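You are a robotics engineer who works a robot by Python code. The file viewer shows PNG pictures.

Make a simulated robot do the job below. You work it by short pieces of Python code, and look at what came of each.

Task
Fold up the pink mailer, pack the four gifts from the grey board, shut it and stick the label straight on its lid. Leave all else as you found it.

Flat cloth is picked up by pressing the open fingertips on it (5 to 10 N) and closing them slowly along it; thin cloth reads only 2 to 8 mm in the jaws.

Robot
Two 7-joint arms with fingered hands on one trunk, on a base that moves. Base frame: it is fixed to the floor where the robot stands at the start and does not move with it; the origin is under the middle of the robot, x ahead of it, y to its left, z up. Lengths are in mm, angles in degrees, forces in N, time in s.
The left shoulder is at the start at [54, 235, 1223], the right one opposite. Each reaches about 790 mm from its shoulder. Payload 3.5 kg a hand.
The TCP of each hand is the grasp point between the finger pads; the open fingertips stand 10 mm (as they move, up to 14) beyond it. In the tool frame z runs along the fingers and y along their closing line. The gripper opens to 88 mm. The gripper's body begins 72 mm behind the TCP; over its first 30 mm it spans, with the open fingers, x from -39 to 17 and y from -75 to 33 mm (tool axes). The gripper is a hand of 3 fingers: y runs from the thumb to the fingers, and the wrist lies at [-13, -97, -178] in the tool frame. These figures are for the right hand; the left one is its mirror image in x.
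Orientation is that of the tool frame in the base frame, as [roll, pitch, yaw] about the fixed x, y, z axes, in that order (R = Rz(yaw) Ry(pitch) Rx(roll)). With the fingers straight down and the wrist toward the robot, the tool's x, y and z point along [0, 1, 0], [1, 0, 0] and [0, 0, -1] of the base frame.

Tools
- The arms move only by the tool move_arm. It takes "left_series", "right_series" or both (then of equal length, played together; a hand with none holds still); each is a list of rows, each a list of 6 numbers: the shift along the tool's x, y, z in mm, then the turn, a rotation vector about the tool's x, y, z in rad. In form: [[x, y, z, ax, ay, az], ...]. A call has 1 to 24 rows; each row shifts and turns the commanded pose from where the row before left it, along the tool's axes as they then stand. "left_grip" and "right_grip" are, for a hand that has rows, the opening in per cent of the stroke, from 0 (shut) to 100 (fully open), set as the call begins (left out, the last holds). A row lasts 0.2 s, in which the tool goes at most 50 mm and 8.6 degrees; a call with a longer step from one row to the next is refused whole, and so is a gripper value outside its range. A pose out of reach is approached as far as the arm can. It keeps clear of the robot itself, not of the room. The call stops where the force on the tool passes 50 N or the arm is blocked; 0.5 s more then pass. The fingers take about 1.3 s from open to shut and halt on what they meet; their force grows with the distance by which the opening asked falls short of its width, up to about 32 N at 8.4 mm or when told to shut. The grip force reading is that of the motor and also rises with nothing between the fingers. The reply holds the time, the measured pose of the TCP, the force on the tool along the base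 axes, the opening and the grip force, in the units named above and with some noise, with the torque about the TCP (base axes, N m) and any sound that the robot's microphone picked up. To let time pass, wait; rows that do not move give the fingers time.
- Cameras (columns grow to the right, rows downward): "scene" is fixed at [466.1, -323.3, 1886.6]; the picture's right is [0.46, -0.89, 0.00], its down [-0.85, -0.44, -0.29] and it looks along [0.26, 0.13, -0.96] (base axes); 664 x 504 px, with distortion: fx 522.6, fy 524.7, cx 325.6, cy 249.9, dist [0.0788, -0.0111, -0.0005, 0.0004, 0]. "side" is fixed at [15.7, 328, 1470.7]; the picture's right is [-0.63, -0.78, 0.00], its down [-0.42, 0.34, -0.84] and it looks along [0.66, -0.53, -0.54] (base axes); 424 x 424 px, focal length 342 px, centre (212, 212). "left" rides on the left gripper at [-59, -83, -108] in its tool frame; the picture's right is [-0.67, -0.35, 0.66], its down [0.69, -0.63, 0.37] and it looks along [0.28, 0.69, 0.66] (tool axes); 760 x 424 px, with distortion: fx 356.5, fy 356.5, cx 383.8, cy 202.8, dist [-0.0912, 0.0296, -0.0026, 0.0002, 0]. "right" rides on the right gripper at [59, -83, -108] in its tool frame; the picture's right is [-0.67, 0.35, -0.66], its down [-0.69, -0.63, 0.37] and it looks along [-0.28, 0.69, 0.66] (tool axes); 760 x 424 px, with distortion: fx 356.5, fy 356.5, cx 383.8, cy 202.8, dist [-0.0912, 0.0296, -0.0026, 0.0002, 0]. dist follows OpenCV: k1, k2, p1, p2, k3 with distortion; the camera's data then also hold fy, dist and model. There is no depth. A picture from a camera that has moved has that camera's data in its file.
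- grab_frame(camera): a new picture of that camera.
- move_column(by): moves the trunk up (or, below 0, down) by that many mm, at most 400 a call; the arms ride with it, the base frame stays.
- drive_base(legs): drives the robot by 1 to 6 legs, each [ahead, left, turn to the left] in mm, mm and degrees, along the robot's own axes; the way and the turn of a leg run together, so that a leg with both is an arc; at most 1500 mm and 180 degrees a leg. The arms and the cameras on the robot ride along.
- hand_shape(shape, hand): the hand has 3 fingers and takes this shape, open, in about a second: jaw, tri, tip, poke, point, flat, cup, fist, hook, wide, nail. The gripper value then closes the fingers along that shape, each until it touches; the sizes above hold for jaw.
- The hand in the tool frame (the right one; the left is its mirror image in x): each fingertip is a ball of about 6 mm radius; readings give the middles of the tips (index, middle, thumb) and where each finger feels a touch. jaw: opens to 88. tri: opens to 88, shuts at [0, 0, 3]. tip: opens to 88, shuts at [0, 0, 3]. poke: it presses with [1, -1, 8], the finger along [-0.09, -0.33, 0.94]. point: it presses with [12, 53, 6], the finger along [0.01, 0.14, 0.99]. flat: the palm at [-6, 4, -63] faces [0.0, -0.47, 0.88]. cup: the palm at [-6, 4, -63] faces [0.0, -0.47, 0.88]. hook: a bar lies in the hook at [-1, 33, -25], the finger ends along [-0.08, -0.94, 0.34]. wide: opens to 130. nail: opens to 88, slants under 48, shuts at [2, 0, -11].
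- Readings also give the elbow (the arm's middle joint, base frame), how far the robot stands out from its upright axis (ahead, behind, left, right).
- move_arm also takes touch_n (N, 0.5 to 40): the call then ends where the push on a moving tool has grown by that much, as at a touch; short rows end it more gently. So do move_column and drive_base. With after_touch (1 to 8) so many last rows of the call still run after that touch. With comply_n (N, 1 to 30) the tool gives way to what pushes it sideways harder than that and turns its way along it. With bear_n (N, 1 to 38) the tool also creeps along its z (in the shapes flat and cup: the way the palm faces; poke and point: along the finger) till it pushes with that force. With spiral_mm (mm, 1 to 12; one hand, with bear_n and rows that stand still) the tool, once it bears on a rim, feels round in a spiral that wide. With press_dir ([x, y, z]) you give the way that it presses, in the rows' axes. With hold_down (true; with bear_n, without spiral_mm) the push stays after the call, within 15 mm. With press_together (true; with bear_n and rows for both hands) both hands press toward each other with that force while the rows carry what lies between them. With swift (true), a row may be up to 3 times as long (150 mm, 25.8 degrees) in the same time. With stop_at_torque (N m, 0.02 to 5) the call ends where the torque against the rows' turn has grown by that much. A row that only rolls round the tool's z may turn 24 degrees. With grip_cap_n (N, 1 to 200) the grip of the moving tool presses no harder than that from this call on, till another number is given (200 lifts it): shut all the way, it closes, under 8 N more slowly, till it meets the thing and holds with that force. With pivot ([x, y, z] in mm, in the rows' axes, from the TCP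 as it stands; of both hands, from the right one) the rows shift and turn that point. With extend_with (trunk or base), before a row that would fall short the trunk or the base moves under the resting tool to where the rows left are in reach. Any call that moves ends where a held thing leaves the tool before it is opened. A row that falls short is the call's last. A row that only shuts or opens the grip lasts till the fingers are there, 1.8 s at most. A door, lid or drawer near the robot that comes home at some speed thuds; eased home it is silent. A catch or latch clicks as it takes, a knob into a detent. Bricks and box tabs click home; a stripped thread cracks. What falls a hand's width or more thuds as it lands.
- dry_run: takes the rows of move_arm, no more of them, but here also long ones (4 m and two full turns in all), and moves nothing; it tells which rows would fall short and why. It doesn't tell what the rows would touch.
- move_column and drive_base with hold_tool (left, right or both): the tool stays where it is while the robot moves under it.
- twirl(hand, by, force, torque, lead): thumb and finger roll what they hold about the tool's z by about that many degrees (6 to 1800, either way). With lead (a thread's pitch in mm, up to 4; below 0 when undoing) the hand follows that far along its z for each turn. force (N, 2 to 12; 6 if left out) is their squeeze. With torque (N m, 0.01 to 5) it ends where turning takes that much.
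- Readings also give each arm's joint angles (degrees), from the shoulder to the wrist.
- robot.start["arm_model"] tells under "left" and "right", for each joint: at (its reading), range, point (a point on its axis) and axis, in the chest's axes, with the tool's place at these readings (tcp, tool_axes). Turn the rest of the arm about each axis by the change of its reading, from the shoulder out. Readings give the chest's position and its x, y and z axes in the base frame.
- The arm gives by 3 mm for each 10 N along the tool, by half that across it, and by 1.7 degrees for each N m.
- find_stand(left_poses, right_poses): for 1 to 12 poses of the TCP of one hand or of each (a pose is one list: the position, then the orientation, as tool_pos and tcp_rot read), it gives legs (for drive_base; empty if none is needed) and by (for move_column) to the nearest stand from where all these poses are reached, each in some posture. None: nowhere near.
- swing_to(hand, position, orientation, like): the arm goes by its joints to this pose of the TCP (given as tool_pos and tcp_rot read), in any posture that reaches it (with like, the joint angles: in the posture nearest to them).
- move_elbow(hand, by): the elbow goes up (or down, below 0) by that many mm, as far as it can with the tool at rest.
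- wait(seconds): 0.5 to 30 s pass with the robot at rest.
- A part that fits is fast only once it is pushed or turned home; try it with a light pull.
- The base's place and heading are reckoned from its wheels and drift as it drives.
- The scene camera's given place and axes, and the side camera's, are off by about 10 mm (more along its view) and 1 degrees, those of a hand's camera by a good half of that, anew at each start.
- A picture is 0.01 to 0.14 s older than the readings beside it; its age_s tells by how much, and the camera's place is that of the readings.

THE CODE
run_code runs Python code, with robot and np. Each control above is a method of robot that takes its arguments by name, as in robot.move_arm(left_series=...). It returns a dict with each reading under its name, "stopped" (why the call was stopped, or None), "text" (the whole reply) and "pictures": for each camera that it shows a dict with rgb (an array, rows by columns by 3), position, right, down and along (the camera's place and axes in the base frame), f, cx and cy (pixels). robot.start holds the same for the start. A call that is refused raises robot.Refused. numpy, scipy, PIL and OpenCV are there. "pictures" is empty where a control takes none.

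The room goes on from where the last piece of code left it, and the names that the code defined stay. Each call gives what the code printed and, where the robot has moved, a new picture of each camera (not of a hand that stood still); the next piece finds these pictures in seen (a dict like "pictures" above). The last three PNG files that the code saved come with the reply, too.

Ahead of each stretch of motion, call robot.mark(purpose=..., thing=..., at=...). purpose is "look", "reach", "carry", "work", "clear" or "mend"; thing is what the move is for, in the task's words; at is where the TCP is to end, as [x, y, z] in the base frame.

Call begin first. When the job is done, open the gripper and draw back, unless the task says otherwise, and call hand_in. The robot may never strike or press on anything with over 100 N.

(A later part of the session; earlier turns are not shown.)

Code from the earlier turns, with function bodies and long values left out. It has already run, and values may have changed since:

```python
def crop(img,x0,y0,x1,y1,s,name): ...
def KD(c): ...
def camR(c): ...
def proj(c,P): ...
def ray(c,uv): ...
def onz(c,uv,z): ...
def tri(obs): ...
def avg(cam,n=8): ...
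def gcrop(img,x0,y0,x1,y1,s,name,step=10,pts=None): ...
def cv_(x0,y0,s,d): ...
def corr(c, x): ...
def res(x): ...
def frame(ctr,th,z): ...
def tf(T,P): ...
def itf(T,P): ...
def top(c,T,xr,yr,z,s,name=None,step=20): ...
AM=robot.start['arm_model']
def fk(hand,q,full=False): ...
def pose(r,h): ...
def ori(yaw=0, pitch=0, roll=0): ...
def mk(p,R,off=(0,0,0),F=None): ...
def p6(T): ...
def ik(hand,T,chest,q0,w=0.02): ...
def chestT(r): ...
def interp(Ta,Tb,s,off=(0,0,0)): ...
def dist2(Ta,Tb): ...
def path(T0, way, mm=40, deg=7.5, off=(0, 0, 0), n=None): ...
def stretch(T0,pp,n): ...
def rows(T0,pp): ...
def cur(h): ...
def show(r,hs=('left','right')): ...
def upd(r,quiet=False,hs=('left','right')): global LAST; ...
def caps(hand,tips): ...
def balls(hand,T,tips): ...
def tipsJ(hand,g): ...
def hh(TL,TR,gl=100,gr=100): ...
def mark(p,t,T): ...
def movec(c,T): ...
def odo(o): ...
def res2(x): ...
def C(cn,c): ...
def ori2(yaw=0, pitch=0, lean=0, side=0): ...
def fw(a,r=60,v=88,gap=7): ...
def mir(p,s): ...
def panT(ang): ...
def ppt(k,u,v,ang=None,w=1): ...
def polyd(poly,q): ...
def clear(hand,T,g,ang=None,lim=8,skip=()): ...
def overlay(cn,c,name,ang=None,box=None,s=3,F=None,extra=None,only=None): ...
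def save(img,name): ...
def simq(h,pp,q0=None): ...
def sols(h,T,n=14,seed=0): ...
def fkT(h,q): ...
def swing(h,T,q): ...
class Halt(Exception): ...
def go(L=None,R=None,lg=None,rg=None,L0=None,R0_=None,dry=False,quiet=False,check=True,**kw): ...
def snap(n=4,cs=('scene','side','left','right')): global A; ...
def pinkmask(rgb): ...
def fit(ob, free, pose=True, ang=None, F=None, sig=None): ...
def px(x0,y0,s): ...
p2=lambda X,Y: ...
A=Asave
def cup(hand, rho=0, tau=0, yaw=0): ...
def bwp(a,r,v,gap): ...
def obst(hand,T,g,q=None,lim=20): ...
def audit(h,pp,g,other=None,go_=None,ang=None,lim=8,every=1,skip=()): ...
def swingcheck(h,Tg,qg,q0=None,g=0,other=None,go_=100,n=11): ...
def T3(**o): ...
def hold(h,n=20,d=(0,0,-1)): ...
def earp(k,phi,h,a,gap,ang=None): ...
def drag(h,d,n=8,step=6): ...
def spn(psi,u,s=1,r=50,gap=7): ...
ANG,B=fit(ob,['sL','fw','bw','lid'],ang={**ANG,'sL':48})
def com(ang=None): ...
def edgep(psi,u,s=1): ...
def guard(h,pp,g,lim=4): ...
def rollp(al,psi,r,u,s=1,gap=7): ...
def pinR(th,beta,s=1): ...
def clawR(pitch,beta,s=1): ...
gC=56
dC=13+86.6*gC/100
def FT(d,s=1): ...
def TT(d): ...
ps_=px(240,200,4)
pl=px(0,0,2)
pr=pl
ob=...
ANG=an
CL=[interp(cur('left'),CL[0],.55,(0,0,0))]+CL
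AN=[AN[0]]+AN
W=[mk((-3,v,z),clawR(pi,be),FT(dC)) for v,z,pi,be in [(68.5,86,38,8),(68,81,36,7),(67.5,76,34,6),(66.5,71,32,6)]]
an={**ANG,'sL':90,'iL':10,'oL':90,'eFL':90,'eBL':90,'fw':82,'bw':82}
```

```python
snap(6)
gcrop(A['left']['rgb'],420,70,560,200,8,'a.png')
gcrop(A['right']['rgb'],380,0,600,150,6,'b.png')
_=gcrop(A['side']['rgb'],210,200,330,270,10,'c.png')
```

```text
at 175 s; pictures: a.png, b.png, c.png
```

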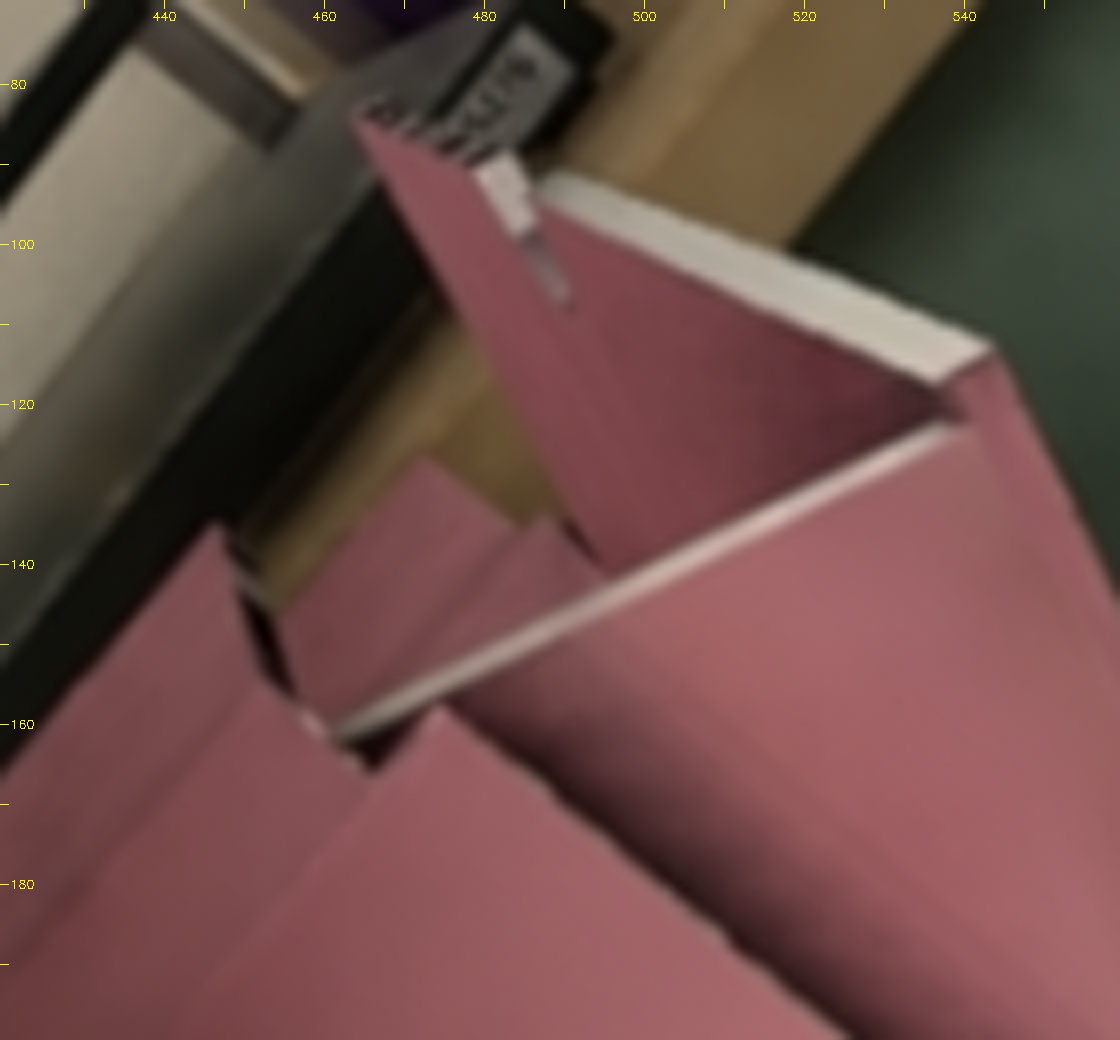

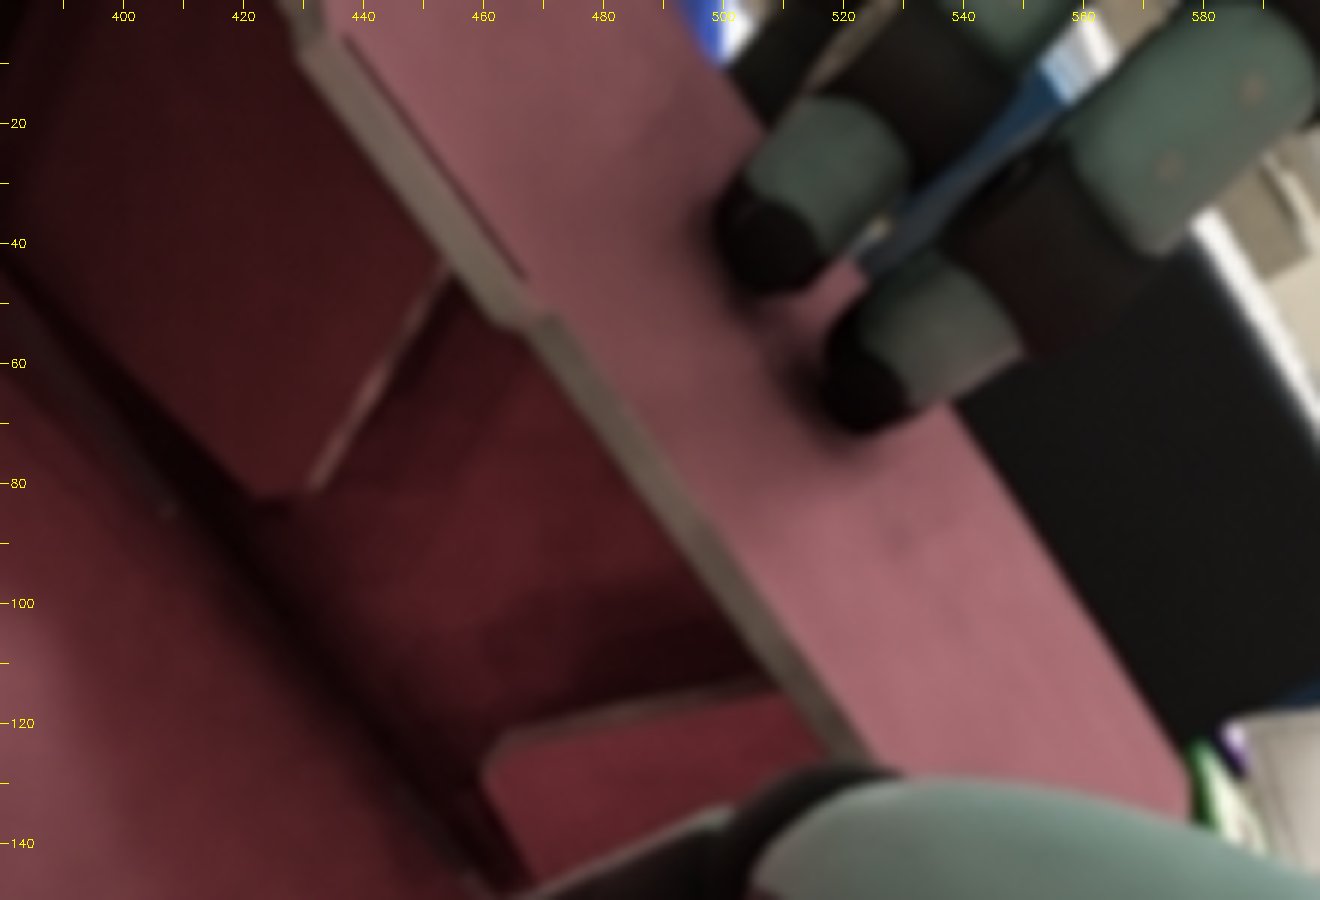

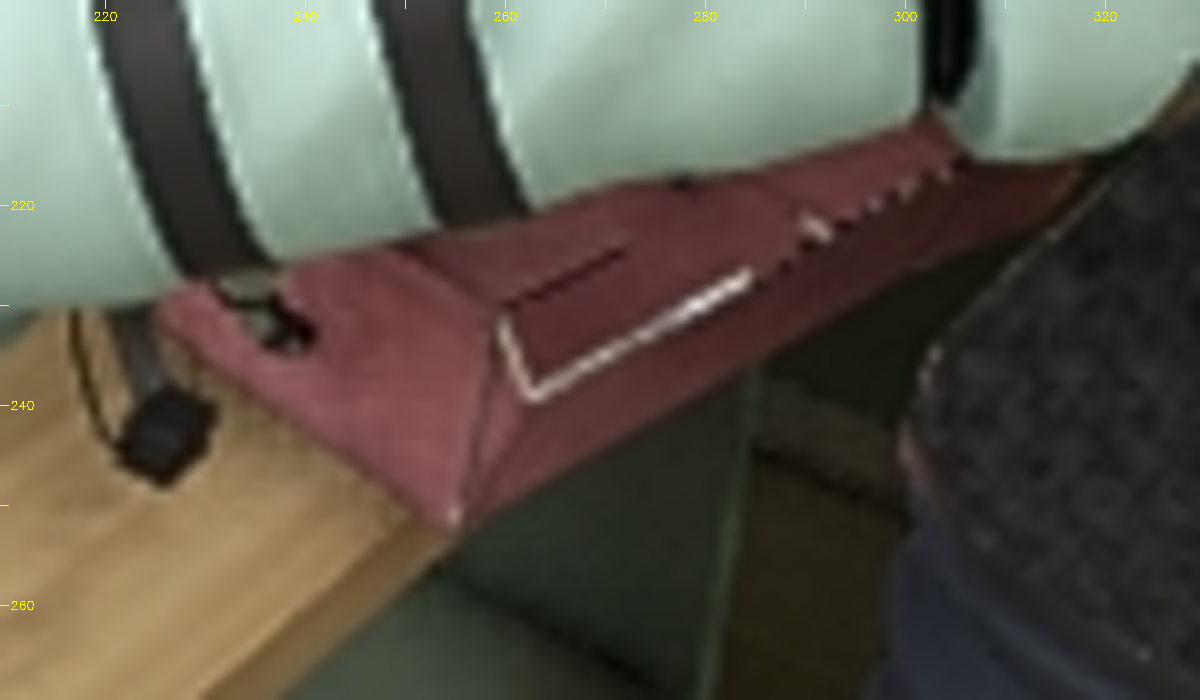

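```python
def onpl(cn,uv,ax,val,pic=None):
    c=C(cn,A[cn] if pic is None else pic); p1=onz(c,uv,c['position'][2]-10) ; o=itf(B,c['position']); d=itf(B,np.ravel(p1))-o
    return o+d*(val-o[ax])/d[ax]
q=px(420,70,8)
for nm,p,u in [('free',(218,520),-60.5),('kink',(262,690),-62),('k2',(310,718),-63),('spine',(372,772),-63),('outer',(442,703),-67),('earin',(335,735),-62)]:
    print(nm,np.round(onpl('left',q(*p),0,u),1))
print(np.round(itf(B,C('left',A['left'])['position']),1))
```

```text
free [-60.5  59.5  77.3]
kink [-62.  111.9  80.9]
k2 [-63.  117.3  80.2]
spine [-63.  118.2  77.5]
outer [-67.  125.6  79.3]
earin [-62.  109.2  77.1]
[-75.8 213.7 103.2]
at 175 s; pictures: none, as the robot has not moved
```

```python
W=[mk((-3,v,z),clawR(pi,be),FT(dC)) for v,z,pi,be in [(67,80,33,6),(69.5,86,35,6),(72,92,37,6),(74,96,38,6)]]
mark('mend','left inner wall of the pink mailer',W[-1])
try: r=go(L=W)
except Halt as e: print(e)
snap(4)
an={**ANG,'sL':48,'iL':20,'oL':89,'eFL':90,'eBL':90}
overlay('scene',A['scene'],'a.png',ang=an,box=(290,260,420,400),s=8)
overlay('right',A['right'],'b.png',ang=an,box=(340,0,620,200),s=5,only=('eFL','eBL','oL'))
_=gcrop(A['left']['rgb'],400,70,620,260,6,'c.png')
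```

```text
t 176.7 stopped None
left tcpB [-4.7 98.8 73.1] F [0.2 0.2 1.9] w 46.5 ff 0.0 tipsB [[-8.9, 73.5, 87.7], [4.7, 77.1, 86.5], [-4.0, 121.9, 51.4]] q [60.0, 56.0, -91.0, 98.0, -10.0, 39.0, 38.0] elb [446.0, 62.0, 1124.0]
  > left_touch: [-, [6.6, 23.4, 10.3], -]
  > right_still pressing with: 20
  > right_touch: [-, [-6.7, 52.1, 8.8], [3.8, -53.1, 6.0]]
  > left joints allow a turn about the tool's z of: [210.0, -160.0]
at 179 s; pictures: scene, left, side, a.png, b.png, c.png
```

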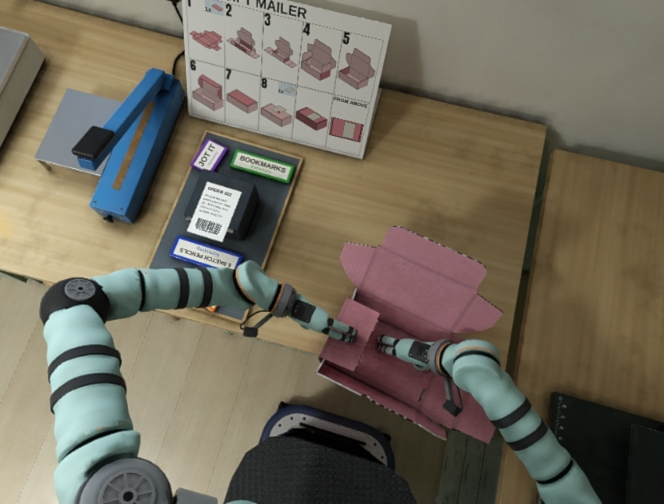

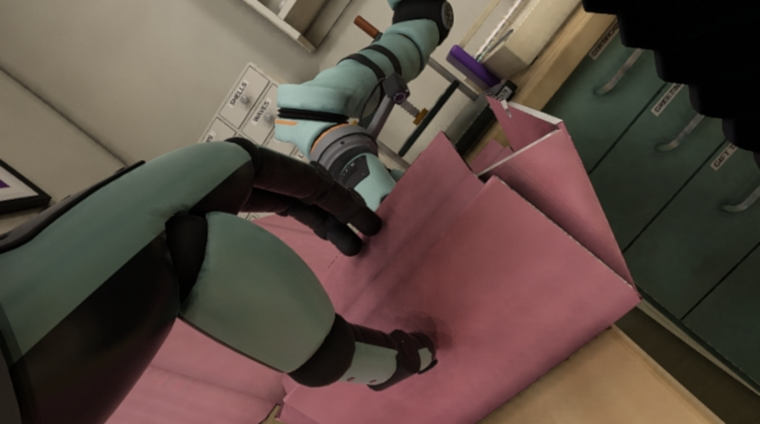

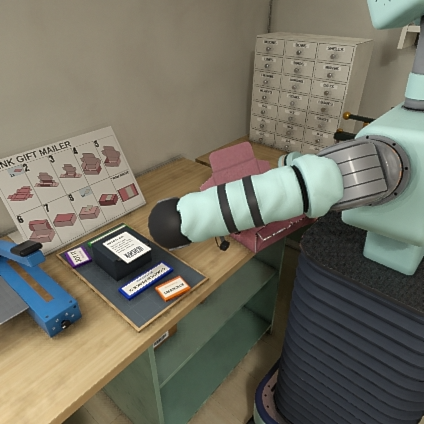

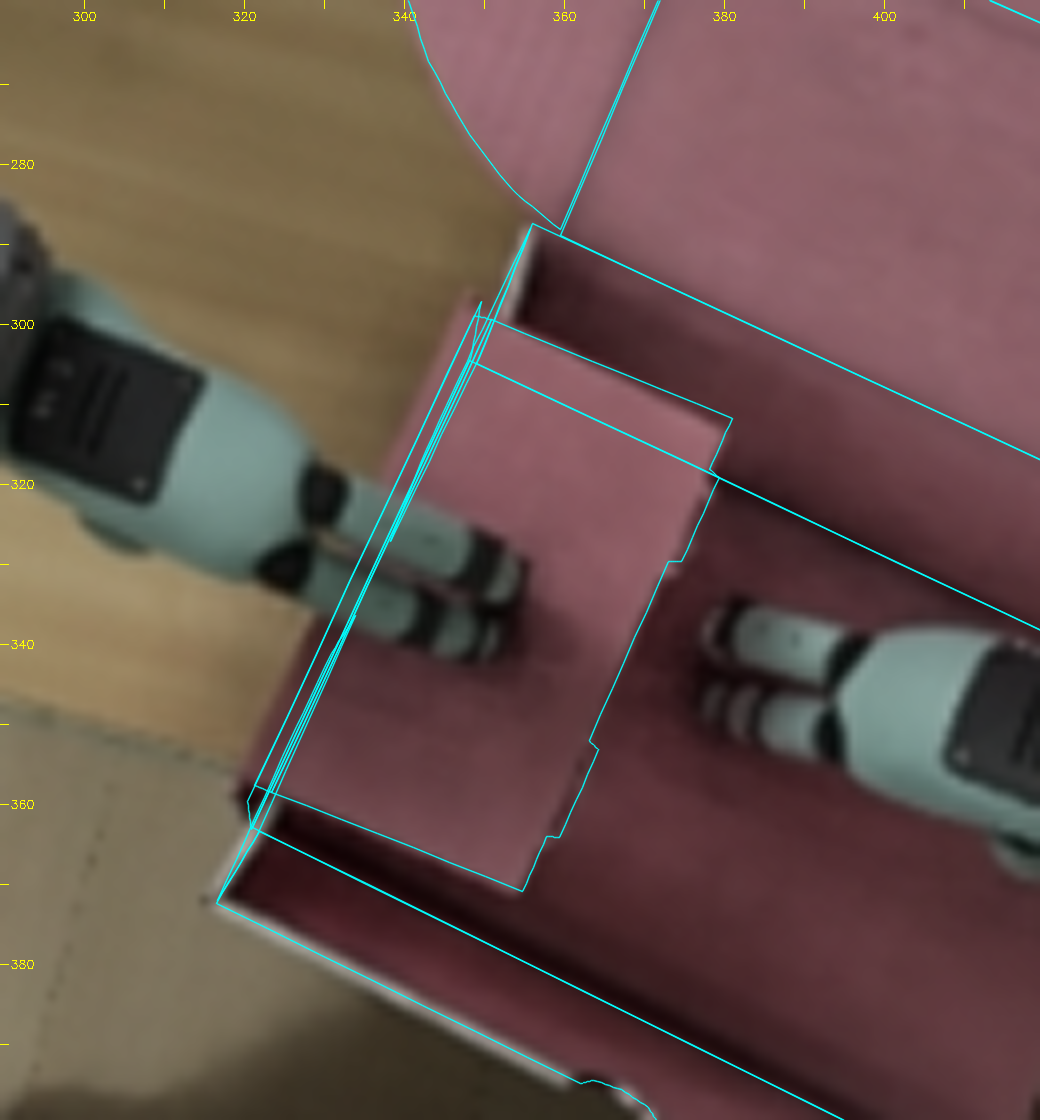

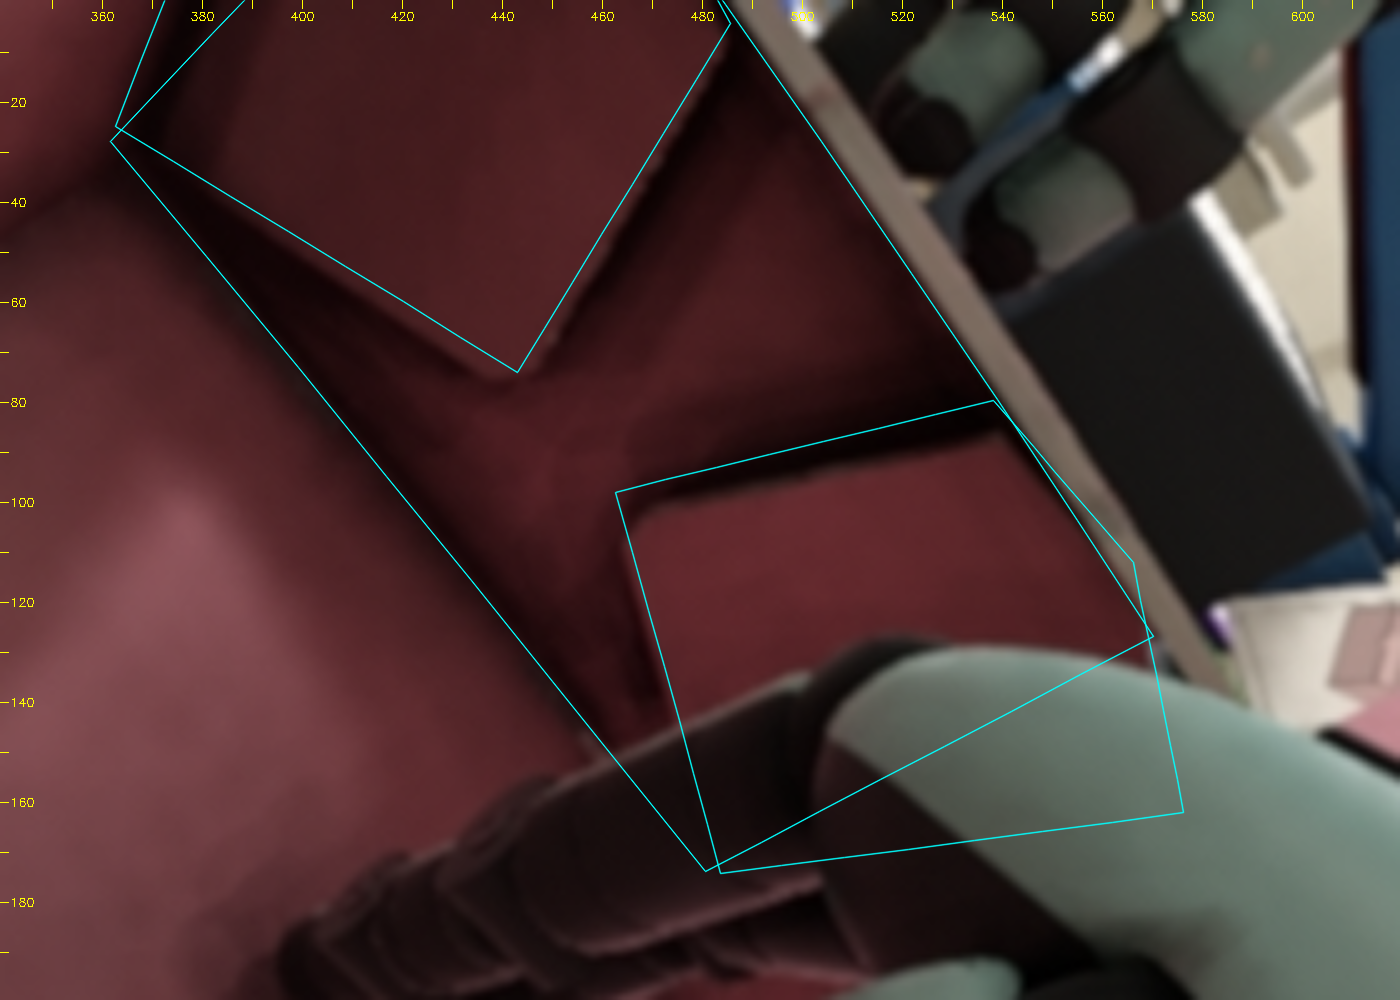

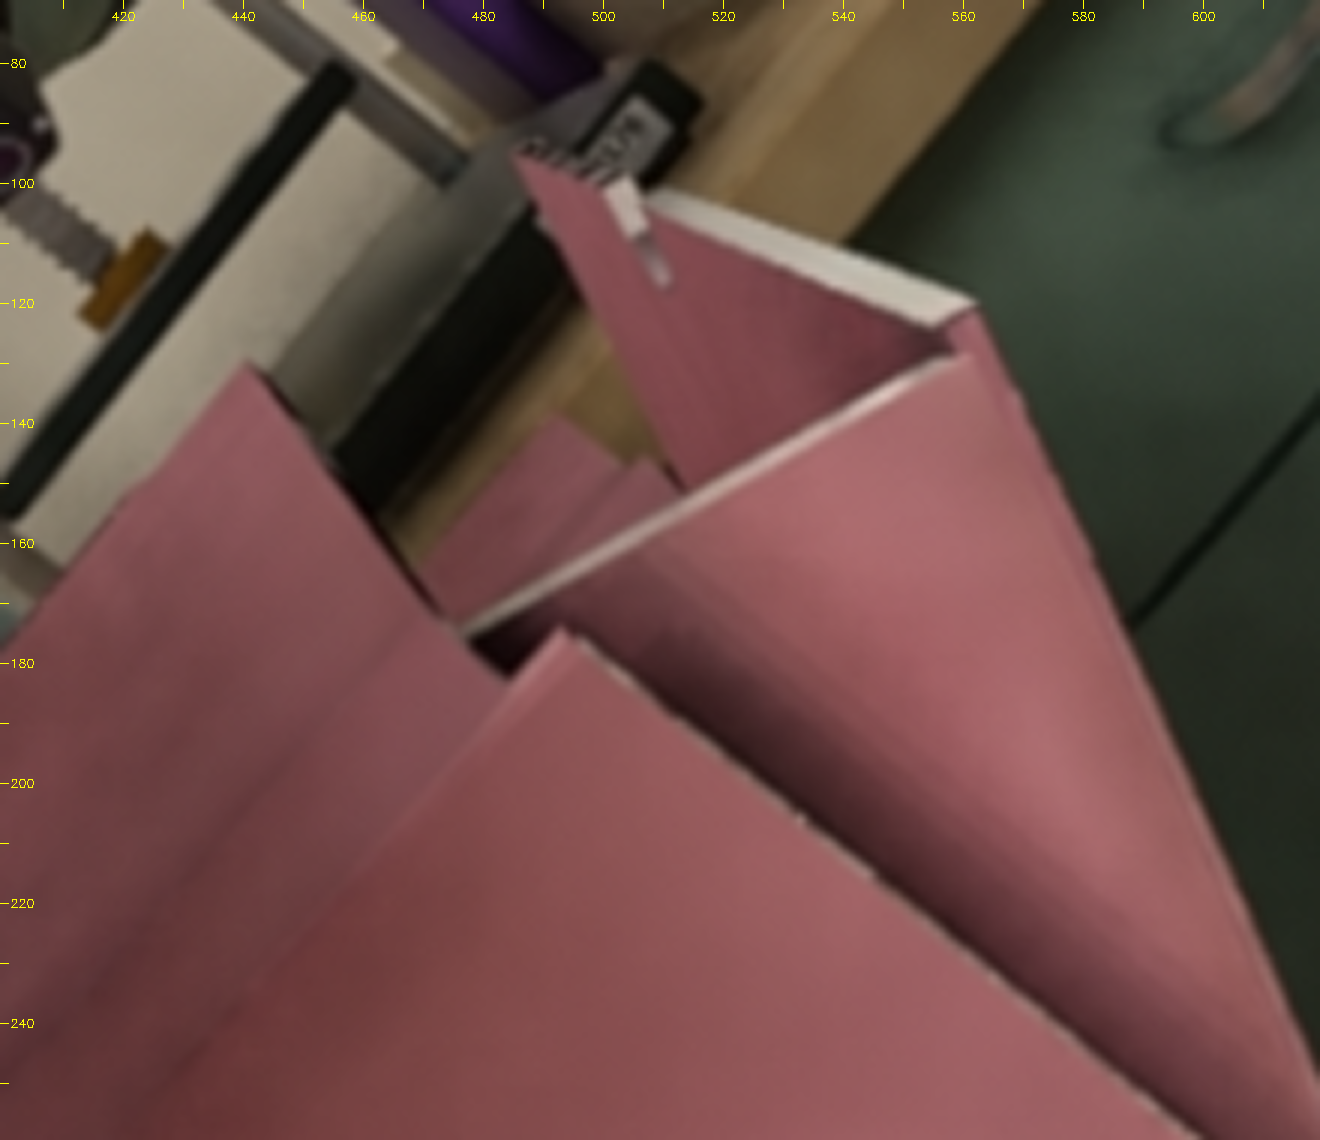

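```python
g2=41; d2=13+86.6*g2/100
W=[mk((-3,v,z),clawR(pi,be),FT(d2)) for v,z,pi,be in [(74,86,35,6),(73.5,80,32,6),(72.5,74,29,5),(72,68,27,5),(72,62,26,4),(72,56,25,4)]]
audit('left',W,g2,cur('right'),100,{**ANG,'oL':90,'sL':45,'iL':80},skip=('eFL','eBL'))
mark('work','left inner wall of the pink mailer',W[-1])
try: r=go(L=W,lg=g2,touch_n=14)
except Halt as e: print(e)
snap(4)
an={**ANG,'sL':45,'iL':85,'oL':90,'eFL':90,'eBL':90}
overlay('scene',A['scene'],'a.png',ang=an,box=(290,260,420,400),s=8)
overlay('right',A['right'],'b.png',ang=an,box=(340,0,620,200),s=5,only=('iL','oL'))
_=gcrop(A['left']['rgb'],400,70,660,330,5,'c.png')
```

```text
0 [-5, 95, 74] [('oL', 'thD', -1.3), ('sL', 'thD', 5.1)] [] (62, 'midD', 'idxP') [62, 55, -92, 99, -10, 36, 41] 0.0 [-169, 453, 329]
1 [-5, 96, 70] [('oL', 'thD', -0.4), ('sL', 'thD', 7.9)] [] (58, 'midD', 'idxP') [64, 55, -95, 100, -10, 33, 43] 0.0 [-163, 450, 336]
2 [-5, 95, 65] [('oL', 'thD', -0.2)] [] (54, 'midD', 'idxP') [67, 54, -98, 100, -11, 31, 47] 0.0 [-154, 445, 345]
3 [-5, 95, 59] [('oL', 'thD', 0.1), ('iL', 'idxD', 3.9)] [] (51, 'midD', 'idxP') [68, 54, -100, 100, -11, 29, 48] 0.0 [-149, 442, 349]
4 [-5, 95, 54] [('oL', 'thD', 0.5), ('iL', 'idxD', -0.9)] [] (49, 'midD', 'idxP') [69, 53, -101, 99, -11, 29, 49] 0.0 [-144, 438, 350]
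5 [-5, 95, 48] [('oL', 'thD', 0.8), ('iL', 'idxD', -5.9)] [] (48, 'midD', 'idxP') [70, 52, -102, 98, -12, 28, 50] 0.0 [-142, 435, 349]
t 180.7 stopped stopped in row 5 (left hand): the force on the tool changed by as much as was asked; the commanded pose now lies on the row's line, as far along as the tool got
left tcpB [-6.5 93.2 69.5] F [1.1 0.5 7.1] w 42.5 ff 4.9 tipsB [[-11.1, 65.7, 80.0], [1.7, 66.6, 81.7], [-5.4, 113.5, 56.3]] q [67.0, 55.0, -98.0, 102.0, -11.0, 30.0, 47.0] elb [463.0, 54.0, 1146.0]
  > left_touch: [[-6.5, 28.5, 8.5], [6.1, 27.5, 10.2], [0.3, -18.9, 5.3]]
  > right_still pressing with: 20
  > right_touch: [-, [-6.6, 53.3, 9.1], [4.2, -52.5, 6.2]]
  > left joints allow a turn about the tool's z of: [220.0, -160.0]
  > stopped in row 5 (left hand): the force on the tool changed by as much as was asked; the commanded pose now lies on the row's line, as far along as the tool got
at 183 s; pictures: scene, left, side, a.png, b.png, c.png
```

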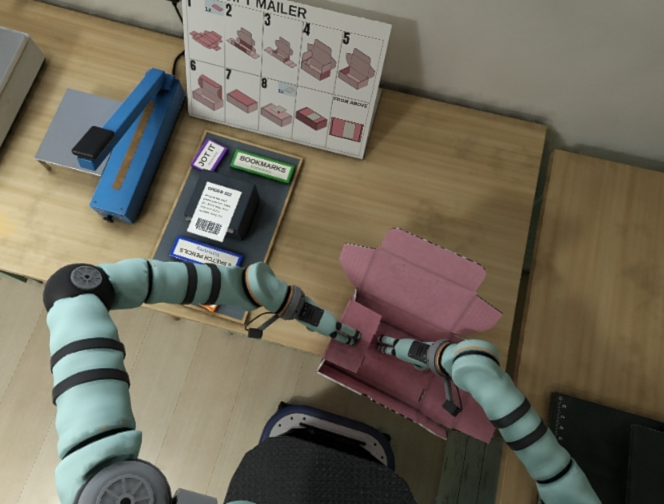

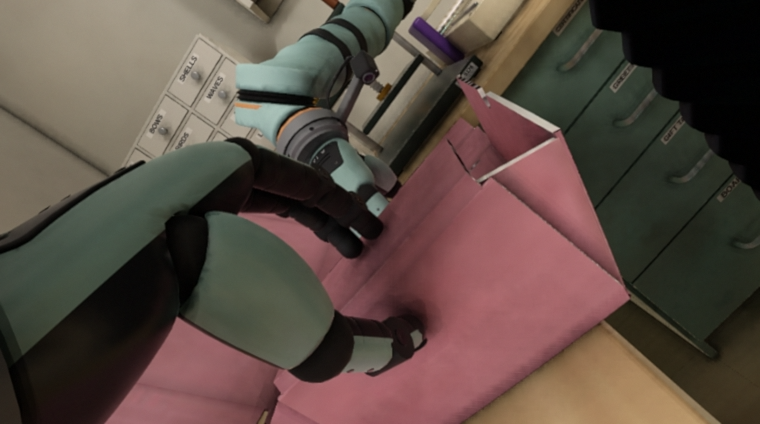

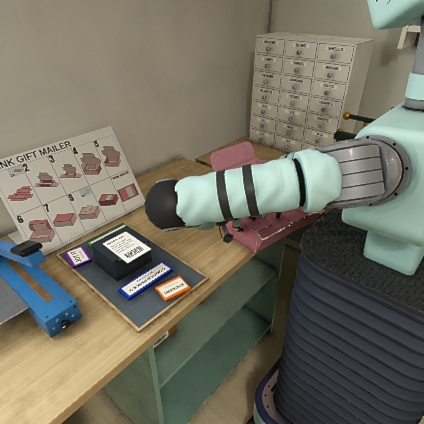

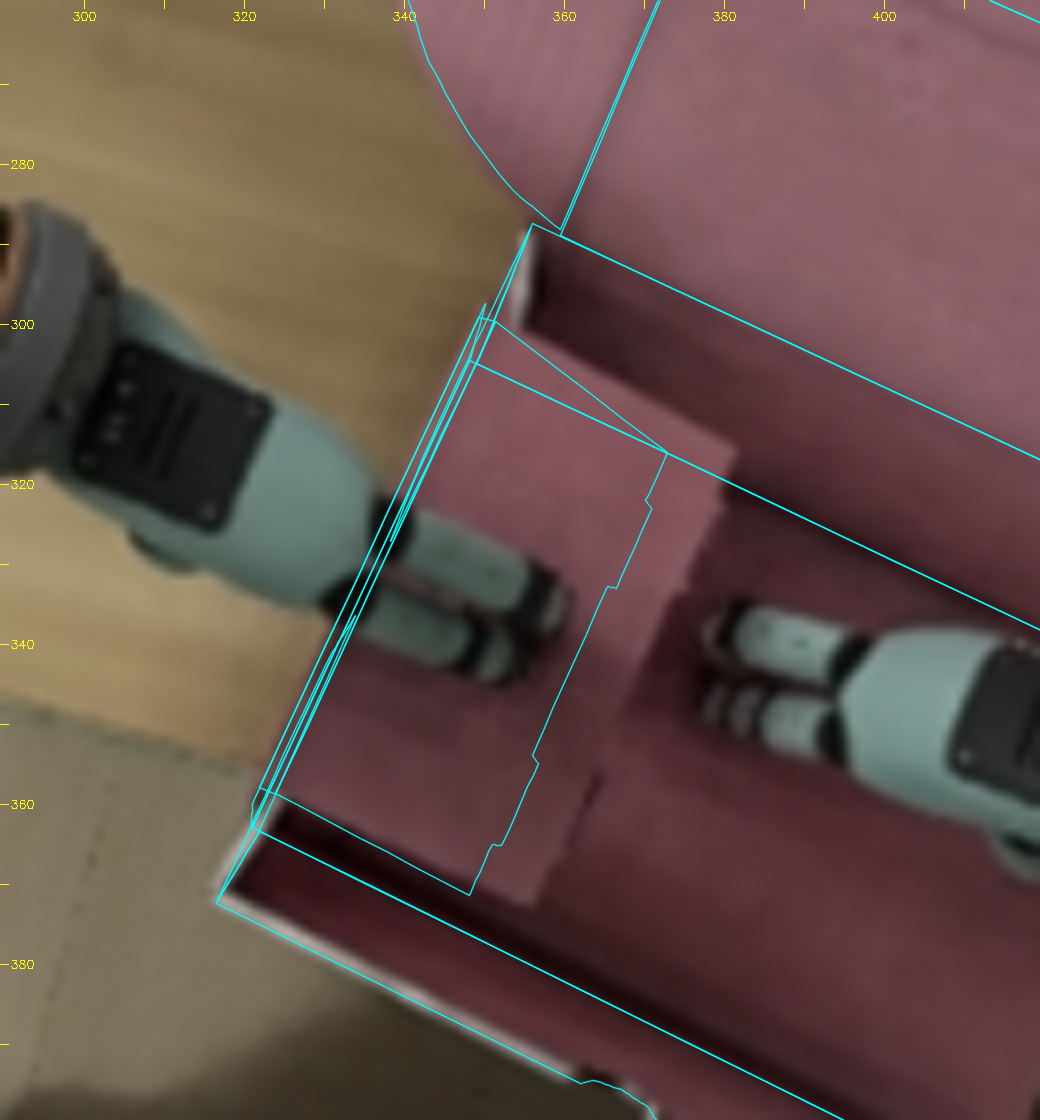

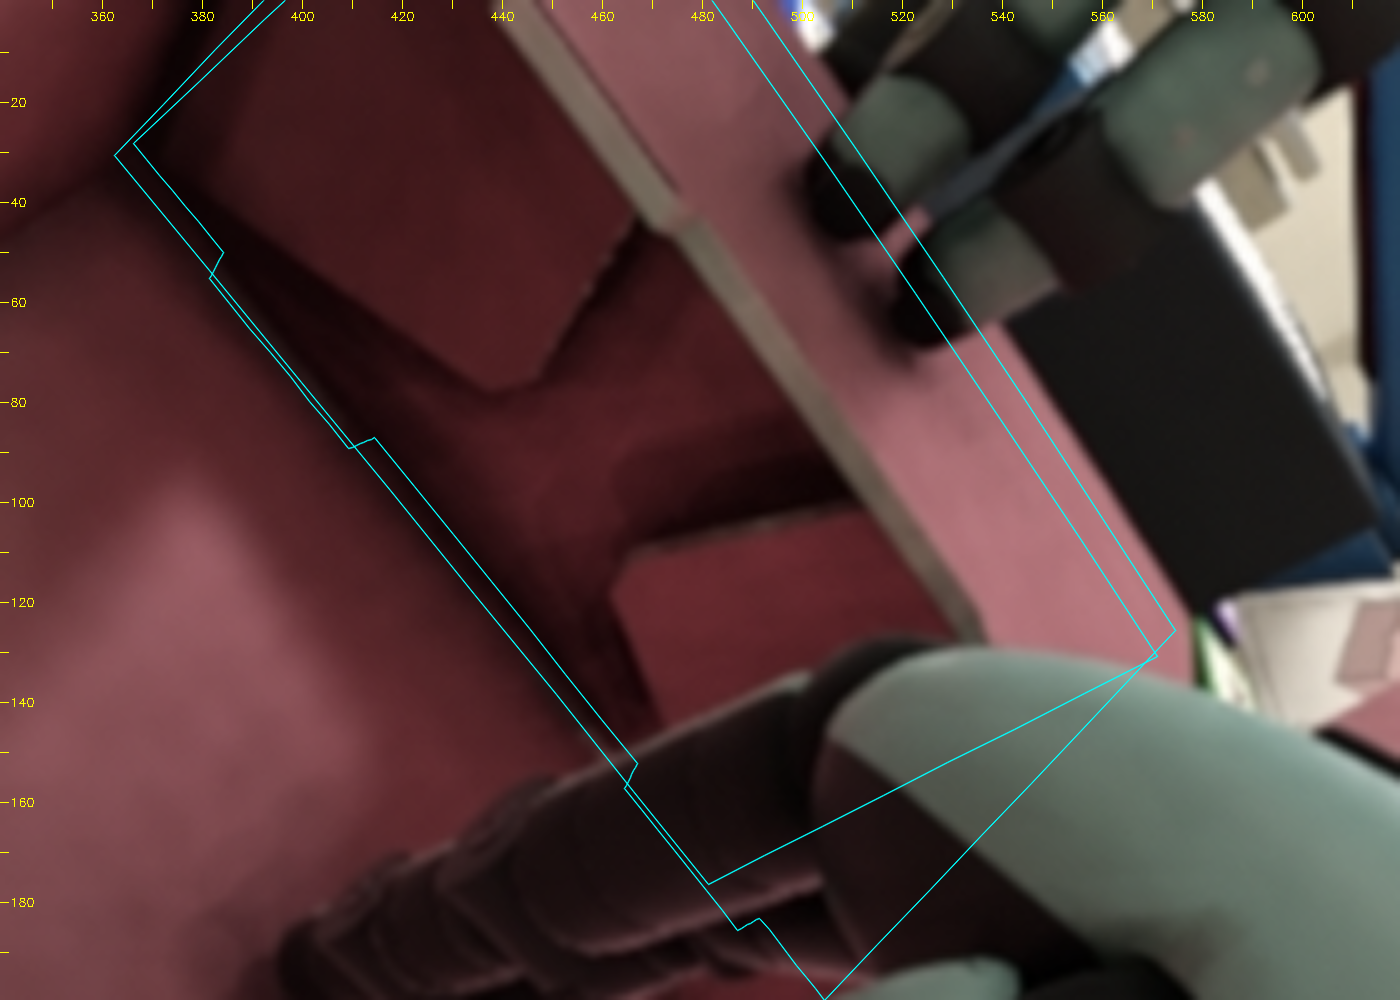

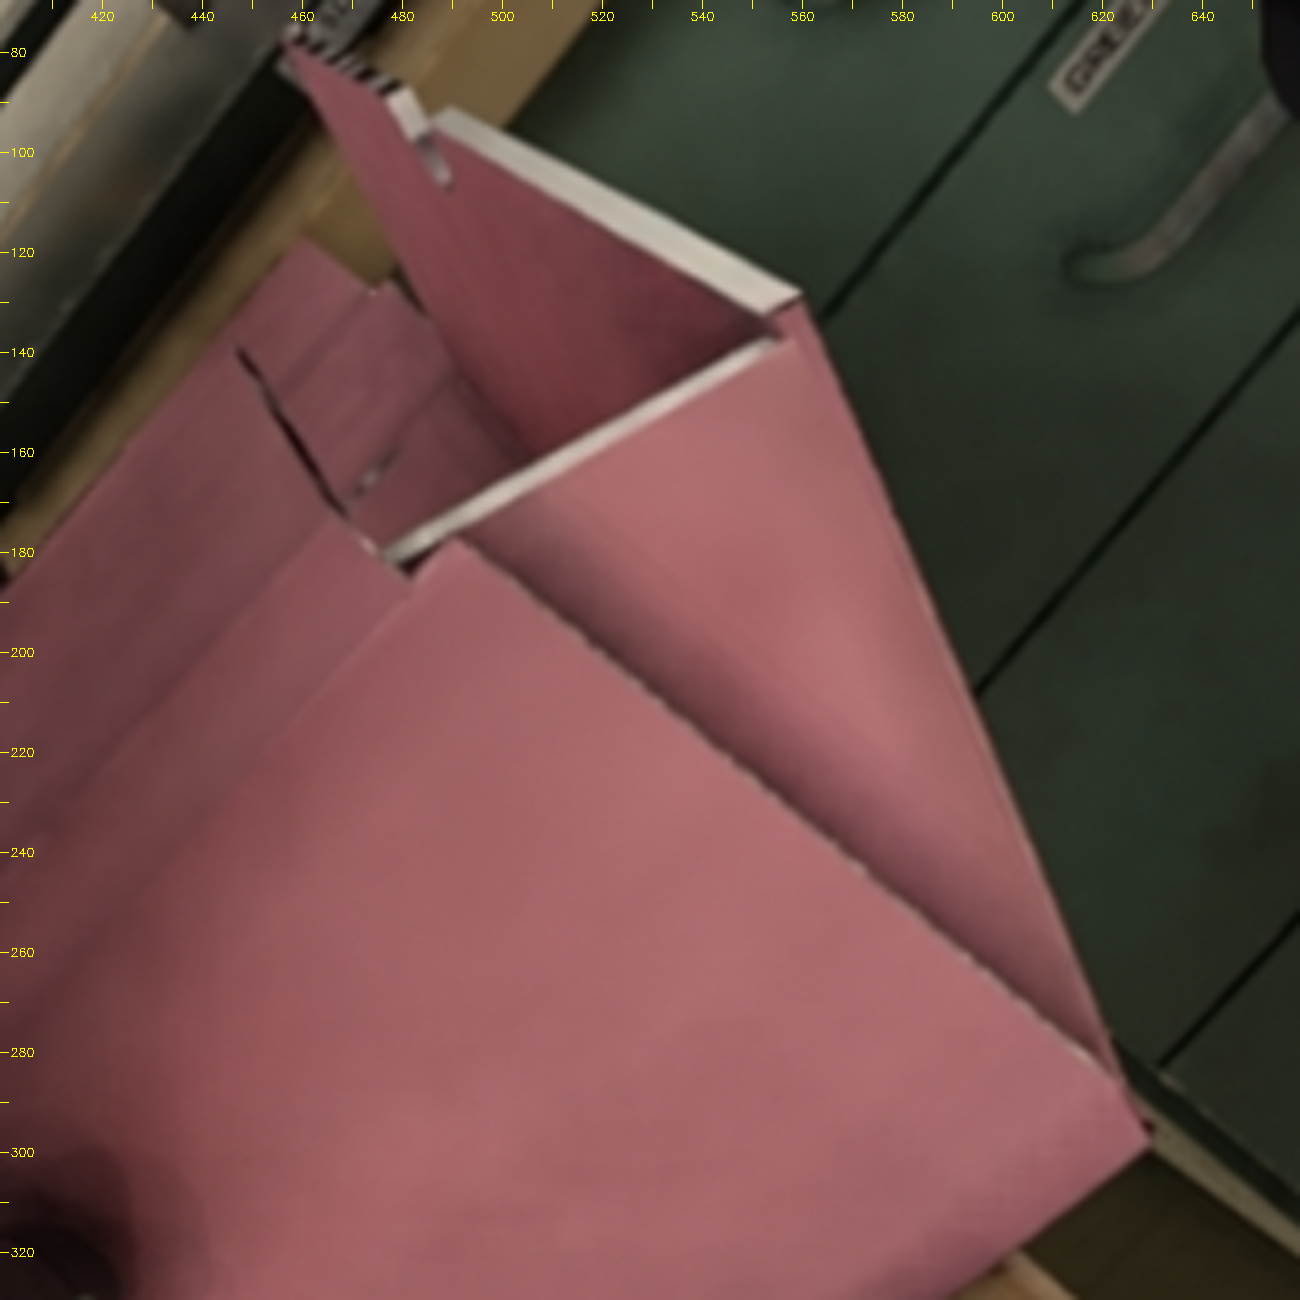

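```python
ANG={**ANG,'oL':91,'sL':25,'iL':68,'eFL':103,'eBL':110}
TL=cur('left')
Rk=ori2(100,0,-10)
W=path(cur('right'),[mk((5,-38,50),ori(92,1)),mk((-35,-32,92),ori2(95,0,-3)),mk((-85,0,92),ori2(98,0,-8)),mk((-114,36,78),Rk),mk((-115,45,57),Rk),(mk((-87,45,61),Rk),7)])
audit('right',W,0,TL,g2)
```

```text
0 [11, -38, 30] [] [] (68, 'midD', 'idxP') [28, 40, -42, 110, 85, -74, -11] 0.0 [-123, -385, 193]
1 [5, -38, 50] [] [] (66, 'idxD', 'idxP') [29, 41, -42, 114, 86, -77, -7] 0.0 [-116, -389, 201]
2 [-15, -35, 71] [] [] (61, 'midP', 'midP') [31, 43, -43, 118, 89, -79, -2] 0.0 [-108, -392, 210]
3 [-35, -32, 92] [] [] (58, 'idxP', 'midP') [33, 44, -44, 123, 92, -82, 4] 0.0 [-100, -394, 219]
4 [-60, -16, 92] [] [] (50, 'idxP', 'midP') [34, 41, -47, 124, 91, -83, 7] 0.0 [-97, -382, 212]
5 [-85, 0, 92] [] [] (54, 'idxP', 'midP') [34, 39, -50, 125, 91, -84, 10] 0.0 [-96, -369, 205]
6 [-100, 18, 85] [] [] (57, 'idxP', 'midP') [35, 35, -52, 124, 89, -84, 12] 0.0 [-96, -352, 195]
7 [-114, 36, 78] [] [] (61, 'idxP', 'palm2') [35, 31, -54, 122, 87, -84, 12] 0.0 [-98, -334, 186]
8 [-115, 45, 57] [('fw', 'midD', 7.9), ('cover', 'cam', 24.8)] [] (57, 'idxP', 'palm2') [33, 29, -55, 119, 84, -82, 9] 0.0 [-107, -326, 176]
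9 [-109, 45, 58] [('fw', 'midD', 2.4)] [] (52, 'idxP', 'palm2') [33, 29, -55, 118, 85, -82, 9] 0.0 [-104, -326, 178]
10 [-104, 45, 59] [('fw', 'midD', -2.6)] [] (47, 'idxP', 'palm2') [34, 29, -55, 117, 86, -82, 8] 0.0 [-101, -325, 179]
11 [-98, 45, 59] [('fw', 'midD', -6.9)] [] (41, 'idxP', 'palm2') [35, 29, -54, 116, 87, -82, 7] 0.0 [-99, -325, 181]
12 [-93, 45, 60] [('fw', 'thD', -8.4)] [] (36, 'idxP', 'palm2') [35, 30, -54, 115, 88, -82, 7] 0.0 [-97, -324, 183]
13 [-87, 45, 61] [('fw', 'thD', -6.2)] [] (31, 'idxP', 'palm2') [36, 30, -53, 115, 88, -82, 6] 0.0 [-94, -324, 185]
at 183 s; pictures: none, as the robot has not moved
```

```python
print(AM['right']['range'])
def lidtop(bw,v,back=0,down=0,lid=-9):
    return ppt('tuck',326-down,v,{**ANG,'bw':bw,'lid':lid},1-back)
print(np.round(lidtop(68,0)),np.round(lidtop(88,0)))
q8=simq('right',W)[-1][0]
for yaw,pi,lean in [(90,30,0),(90,45,0),(70,30,0),(70,45,0),(50,30,0),(30,30,0),(15,20,0),(15,0,0),(90,60,0)]:
    R_=ori2(yaw,pi,lean); o=[]
    q=q8; T0=W[-1]
    for bw in (66,88):
        T=mk(lidtop(bw,-20,9,14),R_,(0,0,3)); pp=path(T0,[T]); qq=simq('right',pp,q); q=qq[-1][0]; T0=T
        o.append((q,float(max(a[1] for a in qq)),clear('right',T,0,{**ANG,'bw':bw},lim=3)))
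    print(yaw,pi,lean,o)
```

```text
[[-66.0, 170.0], [-23.0, 147.0], [-147.0, 147.0], [2.0, 144.0], [-164.0, 164.0], [-164.0, 164.0], [-172.0, 172.0]]
[190.   0. 228.] [105.   0. 257.]
90 30 0 [([48, 33, -20, 75, 125, -82, -36], 0.0, [('tuck', 'thD', -8.4)]), ([39, 41, -20, 103, 119, -75, -21], 0.0, [('tuck', 'idxD', -7.5)])]
90 45 0 [([43, 29, -13, 71, 134, -82, -48], 0.0, [('tuck', 'thP', -13.1)]), ([31, 34, -13, 100, 127, -72, -35], 0.0, [('tuck', 'thP', -8.1)])]
70 30 0 [([40, 36, -20, 94, 98, -62, -17], 0.0, [('tuck', 'thD', -7.0)]), ([33, 42, -19, 117, 89, -63, 4], 0.0, [('tuck', 'thD', -8.4)])]
70 45 0 [([32, 29, -12, 92, 107, -56, -37], 0.0, [('tuck', 'thD', -7.7)]), ([23, 34, -12, 116, 94, -53, -17], 0.0, [('tuck', 'thD', -7.8)])]
50 30 0 [([34, 32, -20, 107, 62, -60, 15], 0.0, [('tuck', 'idxD', -6.9)]), ([29, 33, -19, 128, 59, -74, 33], 0.0, [('tuck', 'thD', -7.0)])]
30 30 0 [([32, 23, -21, 114, 34, -73, 42], 0.0, [('tuck', 'thD', -8.5)]), ([26, 19, -22, 133, 36, -94, 51], 0.0, [('tuck', 'thD', -7.6)])]
15 20 0 [([41, 22, -28, 111, 36, -99, 70], 0.0, [('tuck', 'thD', -6.9)]), ([35, 14, -26, 129, 41, -124, 77], 0.0, [('tuck', 'thD', -6.6)])]
15 0 0 [([59, 33, -39, 99, 70, -109, 84], 0.0, [('tuck', 'thD', -6.4)]), ([61, 38, -43, 119, 86, -127, 109], 0.0, [('tuck', 'thD', -7.5)])]
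90 60 0 [([40, 23, -7, 64, 146, -86, -59], 0.0, [('tuck', 'thP', -9.4)]), ([26, 26, -8, 95, 138, -73, -49], 0.0, [('tuck', 'idxD', -6.4)])]
at 183 s; pictures: none, as the robot has not moved
```

```python
Rk=ori2(98,10,-10)
W=path(cur('right'),[mk((8,-38,50),ori(92,3)),mk((-32,-32,94),ori2(95,6,-3)),mk((-85,0,94),ori2(97,9,-8)),mk((-114,36,80),Rk),mk((-116,45,57),Rk),(mk((-88,45,61),Rk),6)])
guard('right',W,0)
mark('work','front wall of the pink mailer',W[-1])
r=go(R=W,rg=0)
print([l for l in r['text'].split('\n') if 'left' in l][:8])
snap(4)
an={**ANG,'fw':87,'eFL':90}
overlay('scene',A['scene'],'a.png',ang=an,box=(270,240,470,440),s=6)
_=gcrop(A['left']['rgb'],400,70,660,330,5,'c.png')
```

```text
t 186.2 stopped None
right tcpB [-88.   47.1  53.1] F [-4.   2.8  0.7] w 2.0 ff 0.0 tipsB [[-93.6, 53.7, 51.5], [-80.5, 54.3, 47.4], [-87.3, 36.3, 47.5]] q [28.0, 30.0, -49.0, 115.0, 86.0, -74.0, -3.0] elb [503.0, -733.0, 967.0]
  > left_touch: [[-6.4, 29.6, 9.0], [5.9, 27.6, 10.0], [-0.9, -19.0, 4.8]]
  > right_touch: [-, [-14.3, 23.7, -15.0], -]
  > right joints allow a turn about the tool's z of: [100.0, -240.0]
['left_tool_pos: [619.9, -294.7, 870.1]', 'left_tcp_rot: [150.7, -4.5, 3.5]', 'left_contact_force: [0.0, 0.3, 8.5]', 'left_moment: [-0.24, -0.04, -0.01]', 'left_gripper_width: 42.1', 'left_finger_force: 5.5', 'left_shape: jaw', 'left_fingertips: [[-4.9, 29.1, 3.8], [8.0, 29.2, 3.0], [1.0, -24.1, 1.8]]']
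at 186 s; pictures: scene, right, side, a.png, c.png
```

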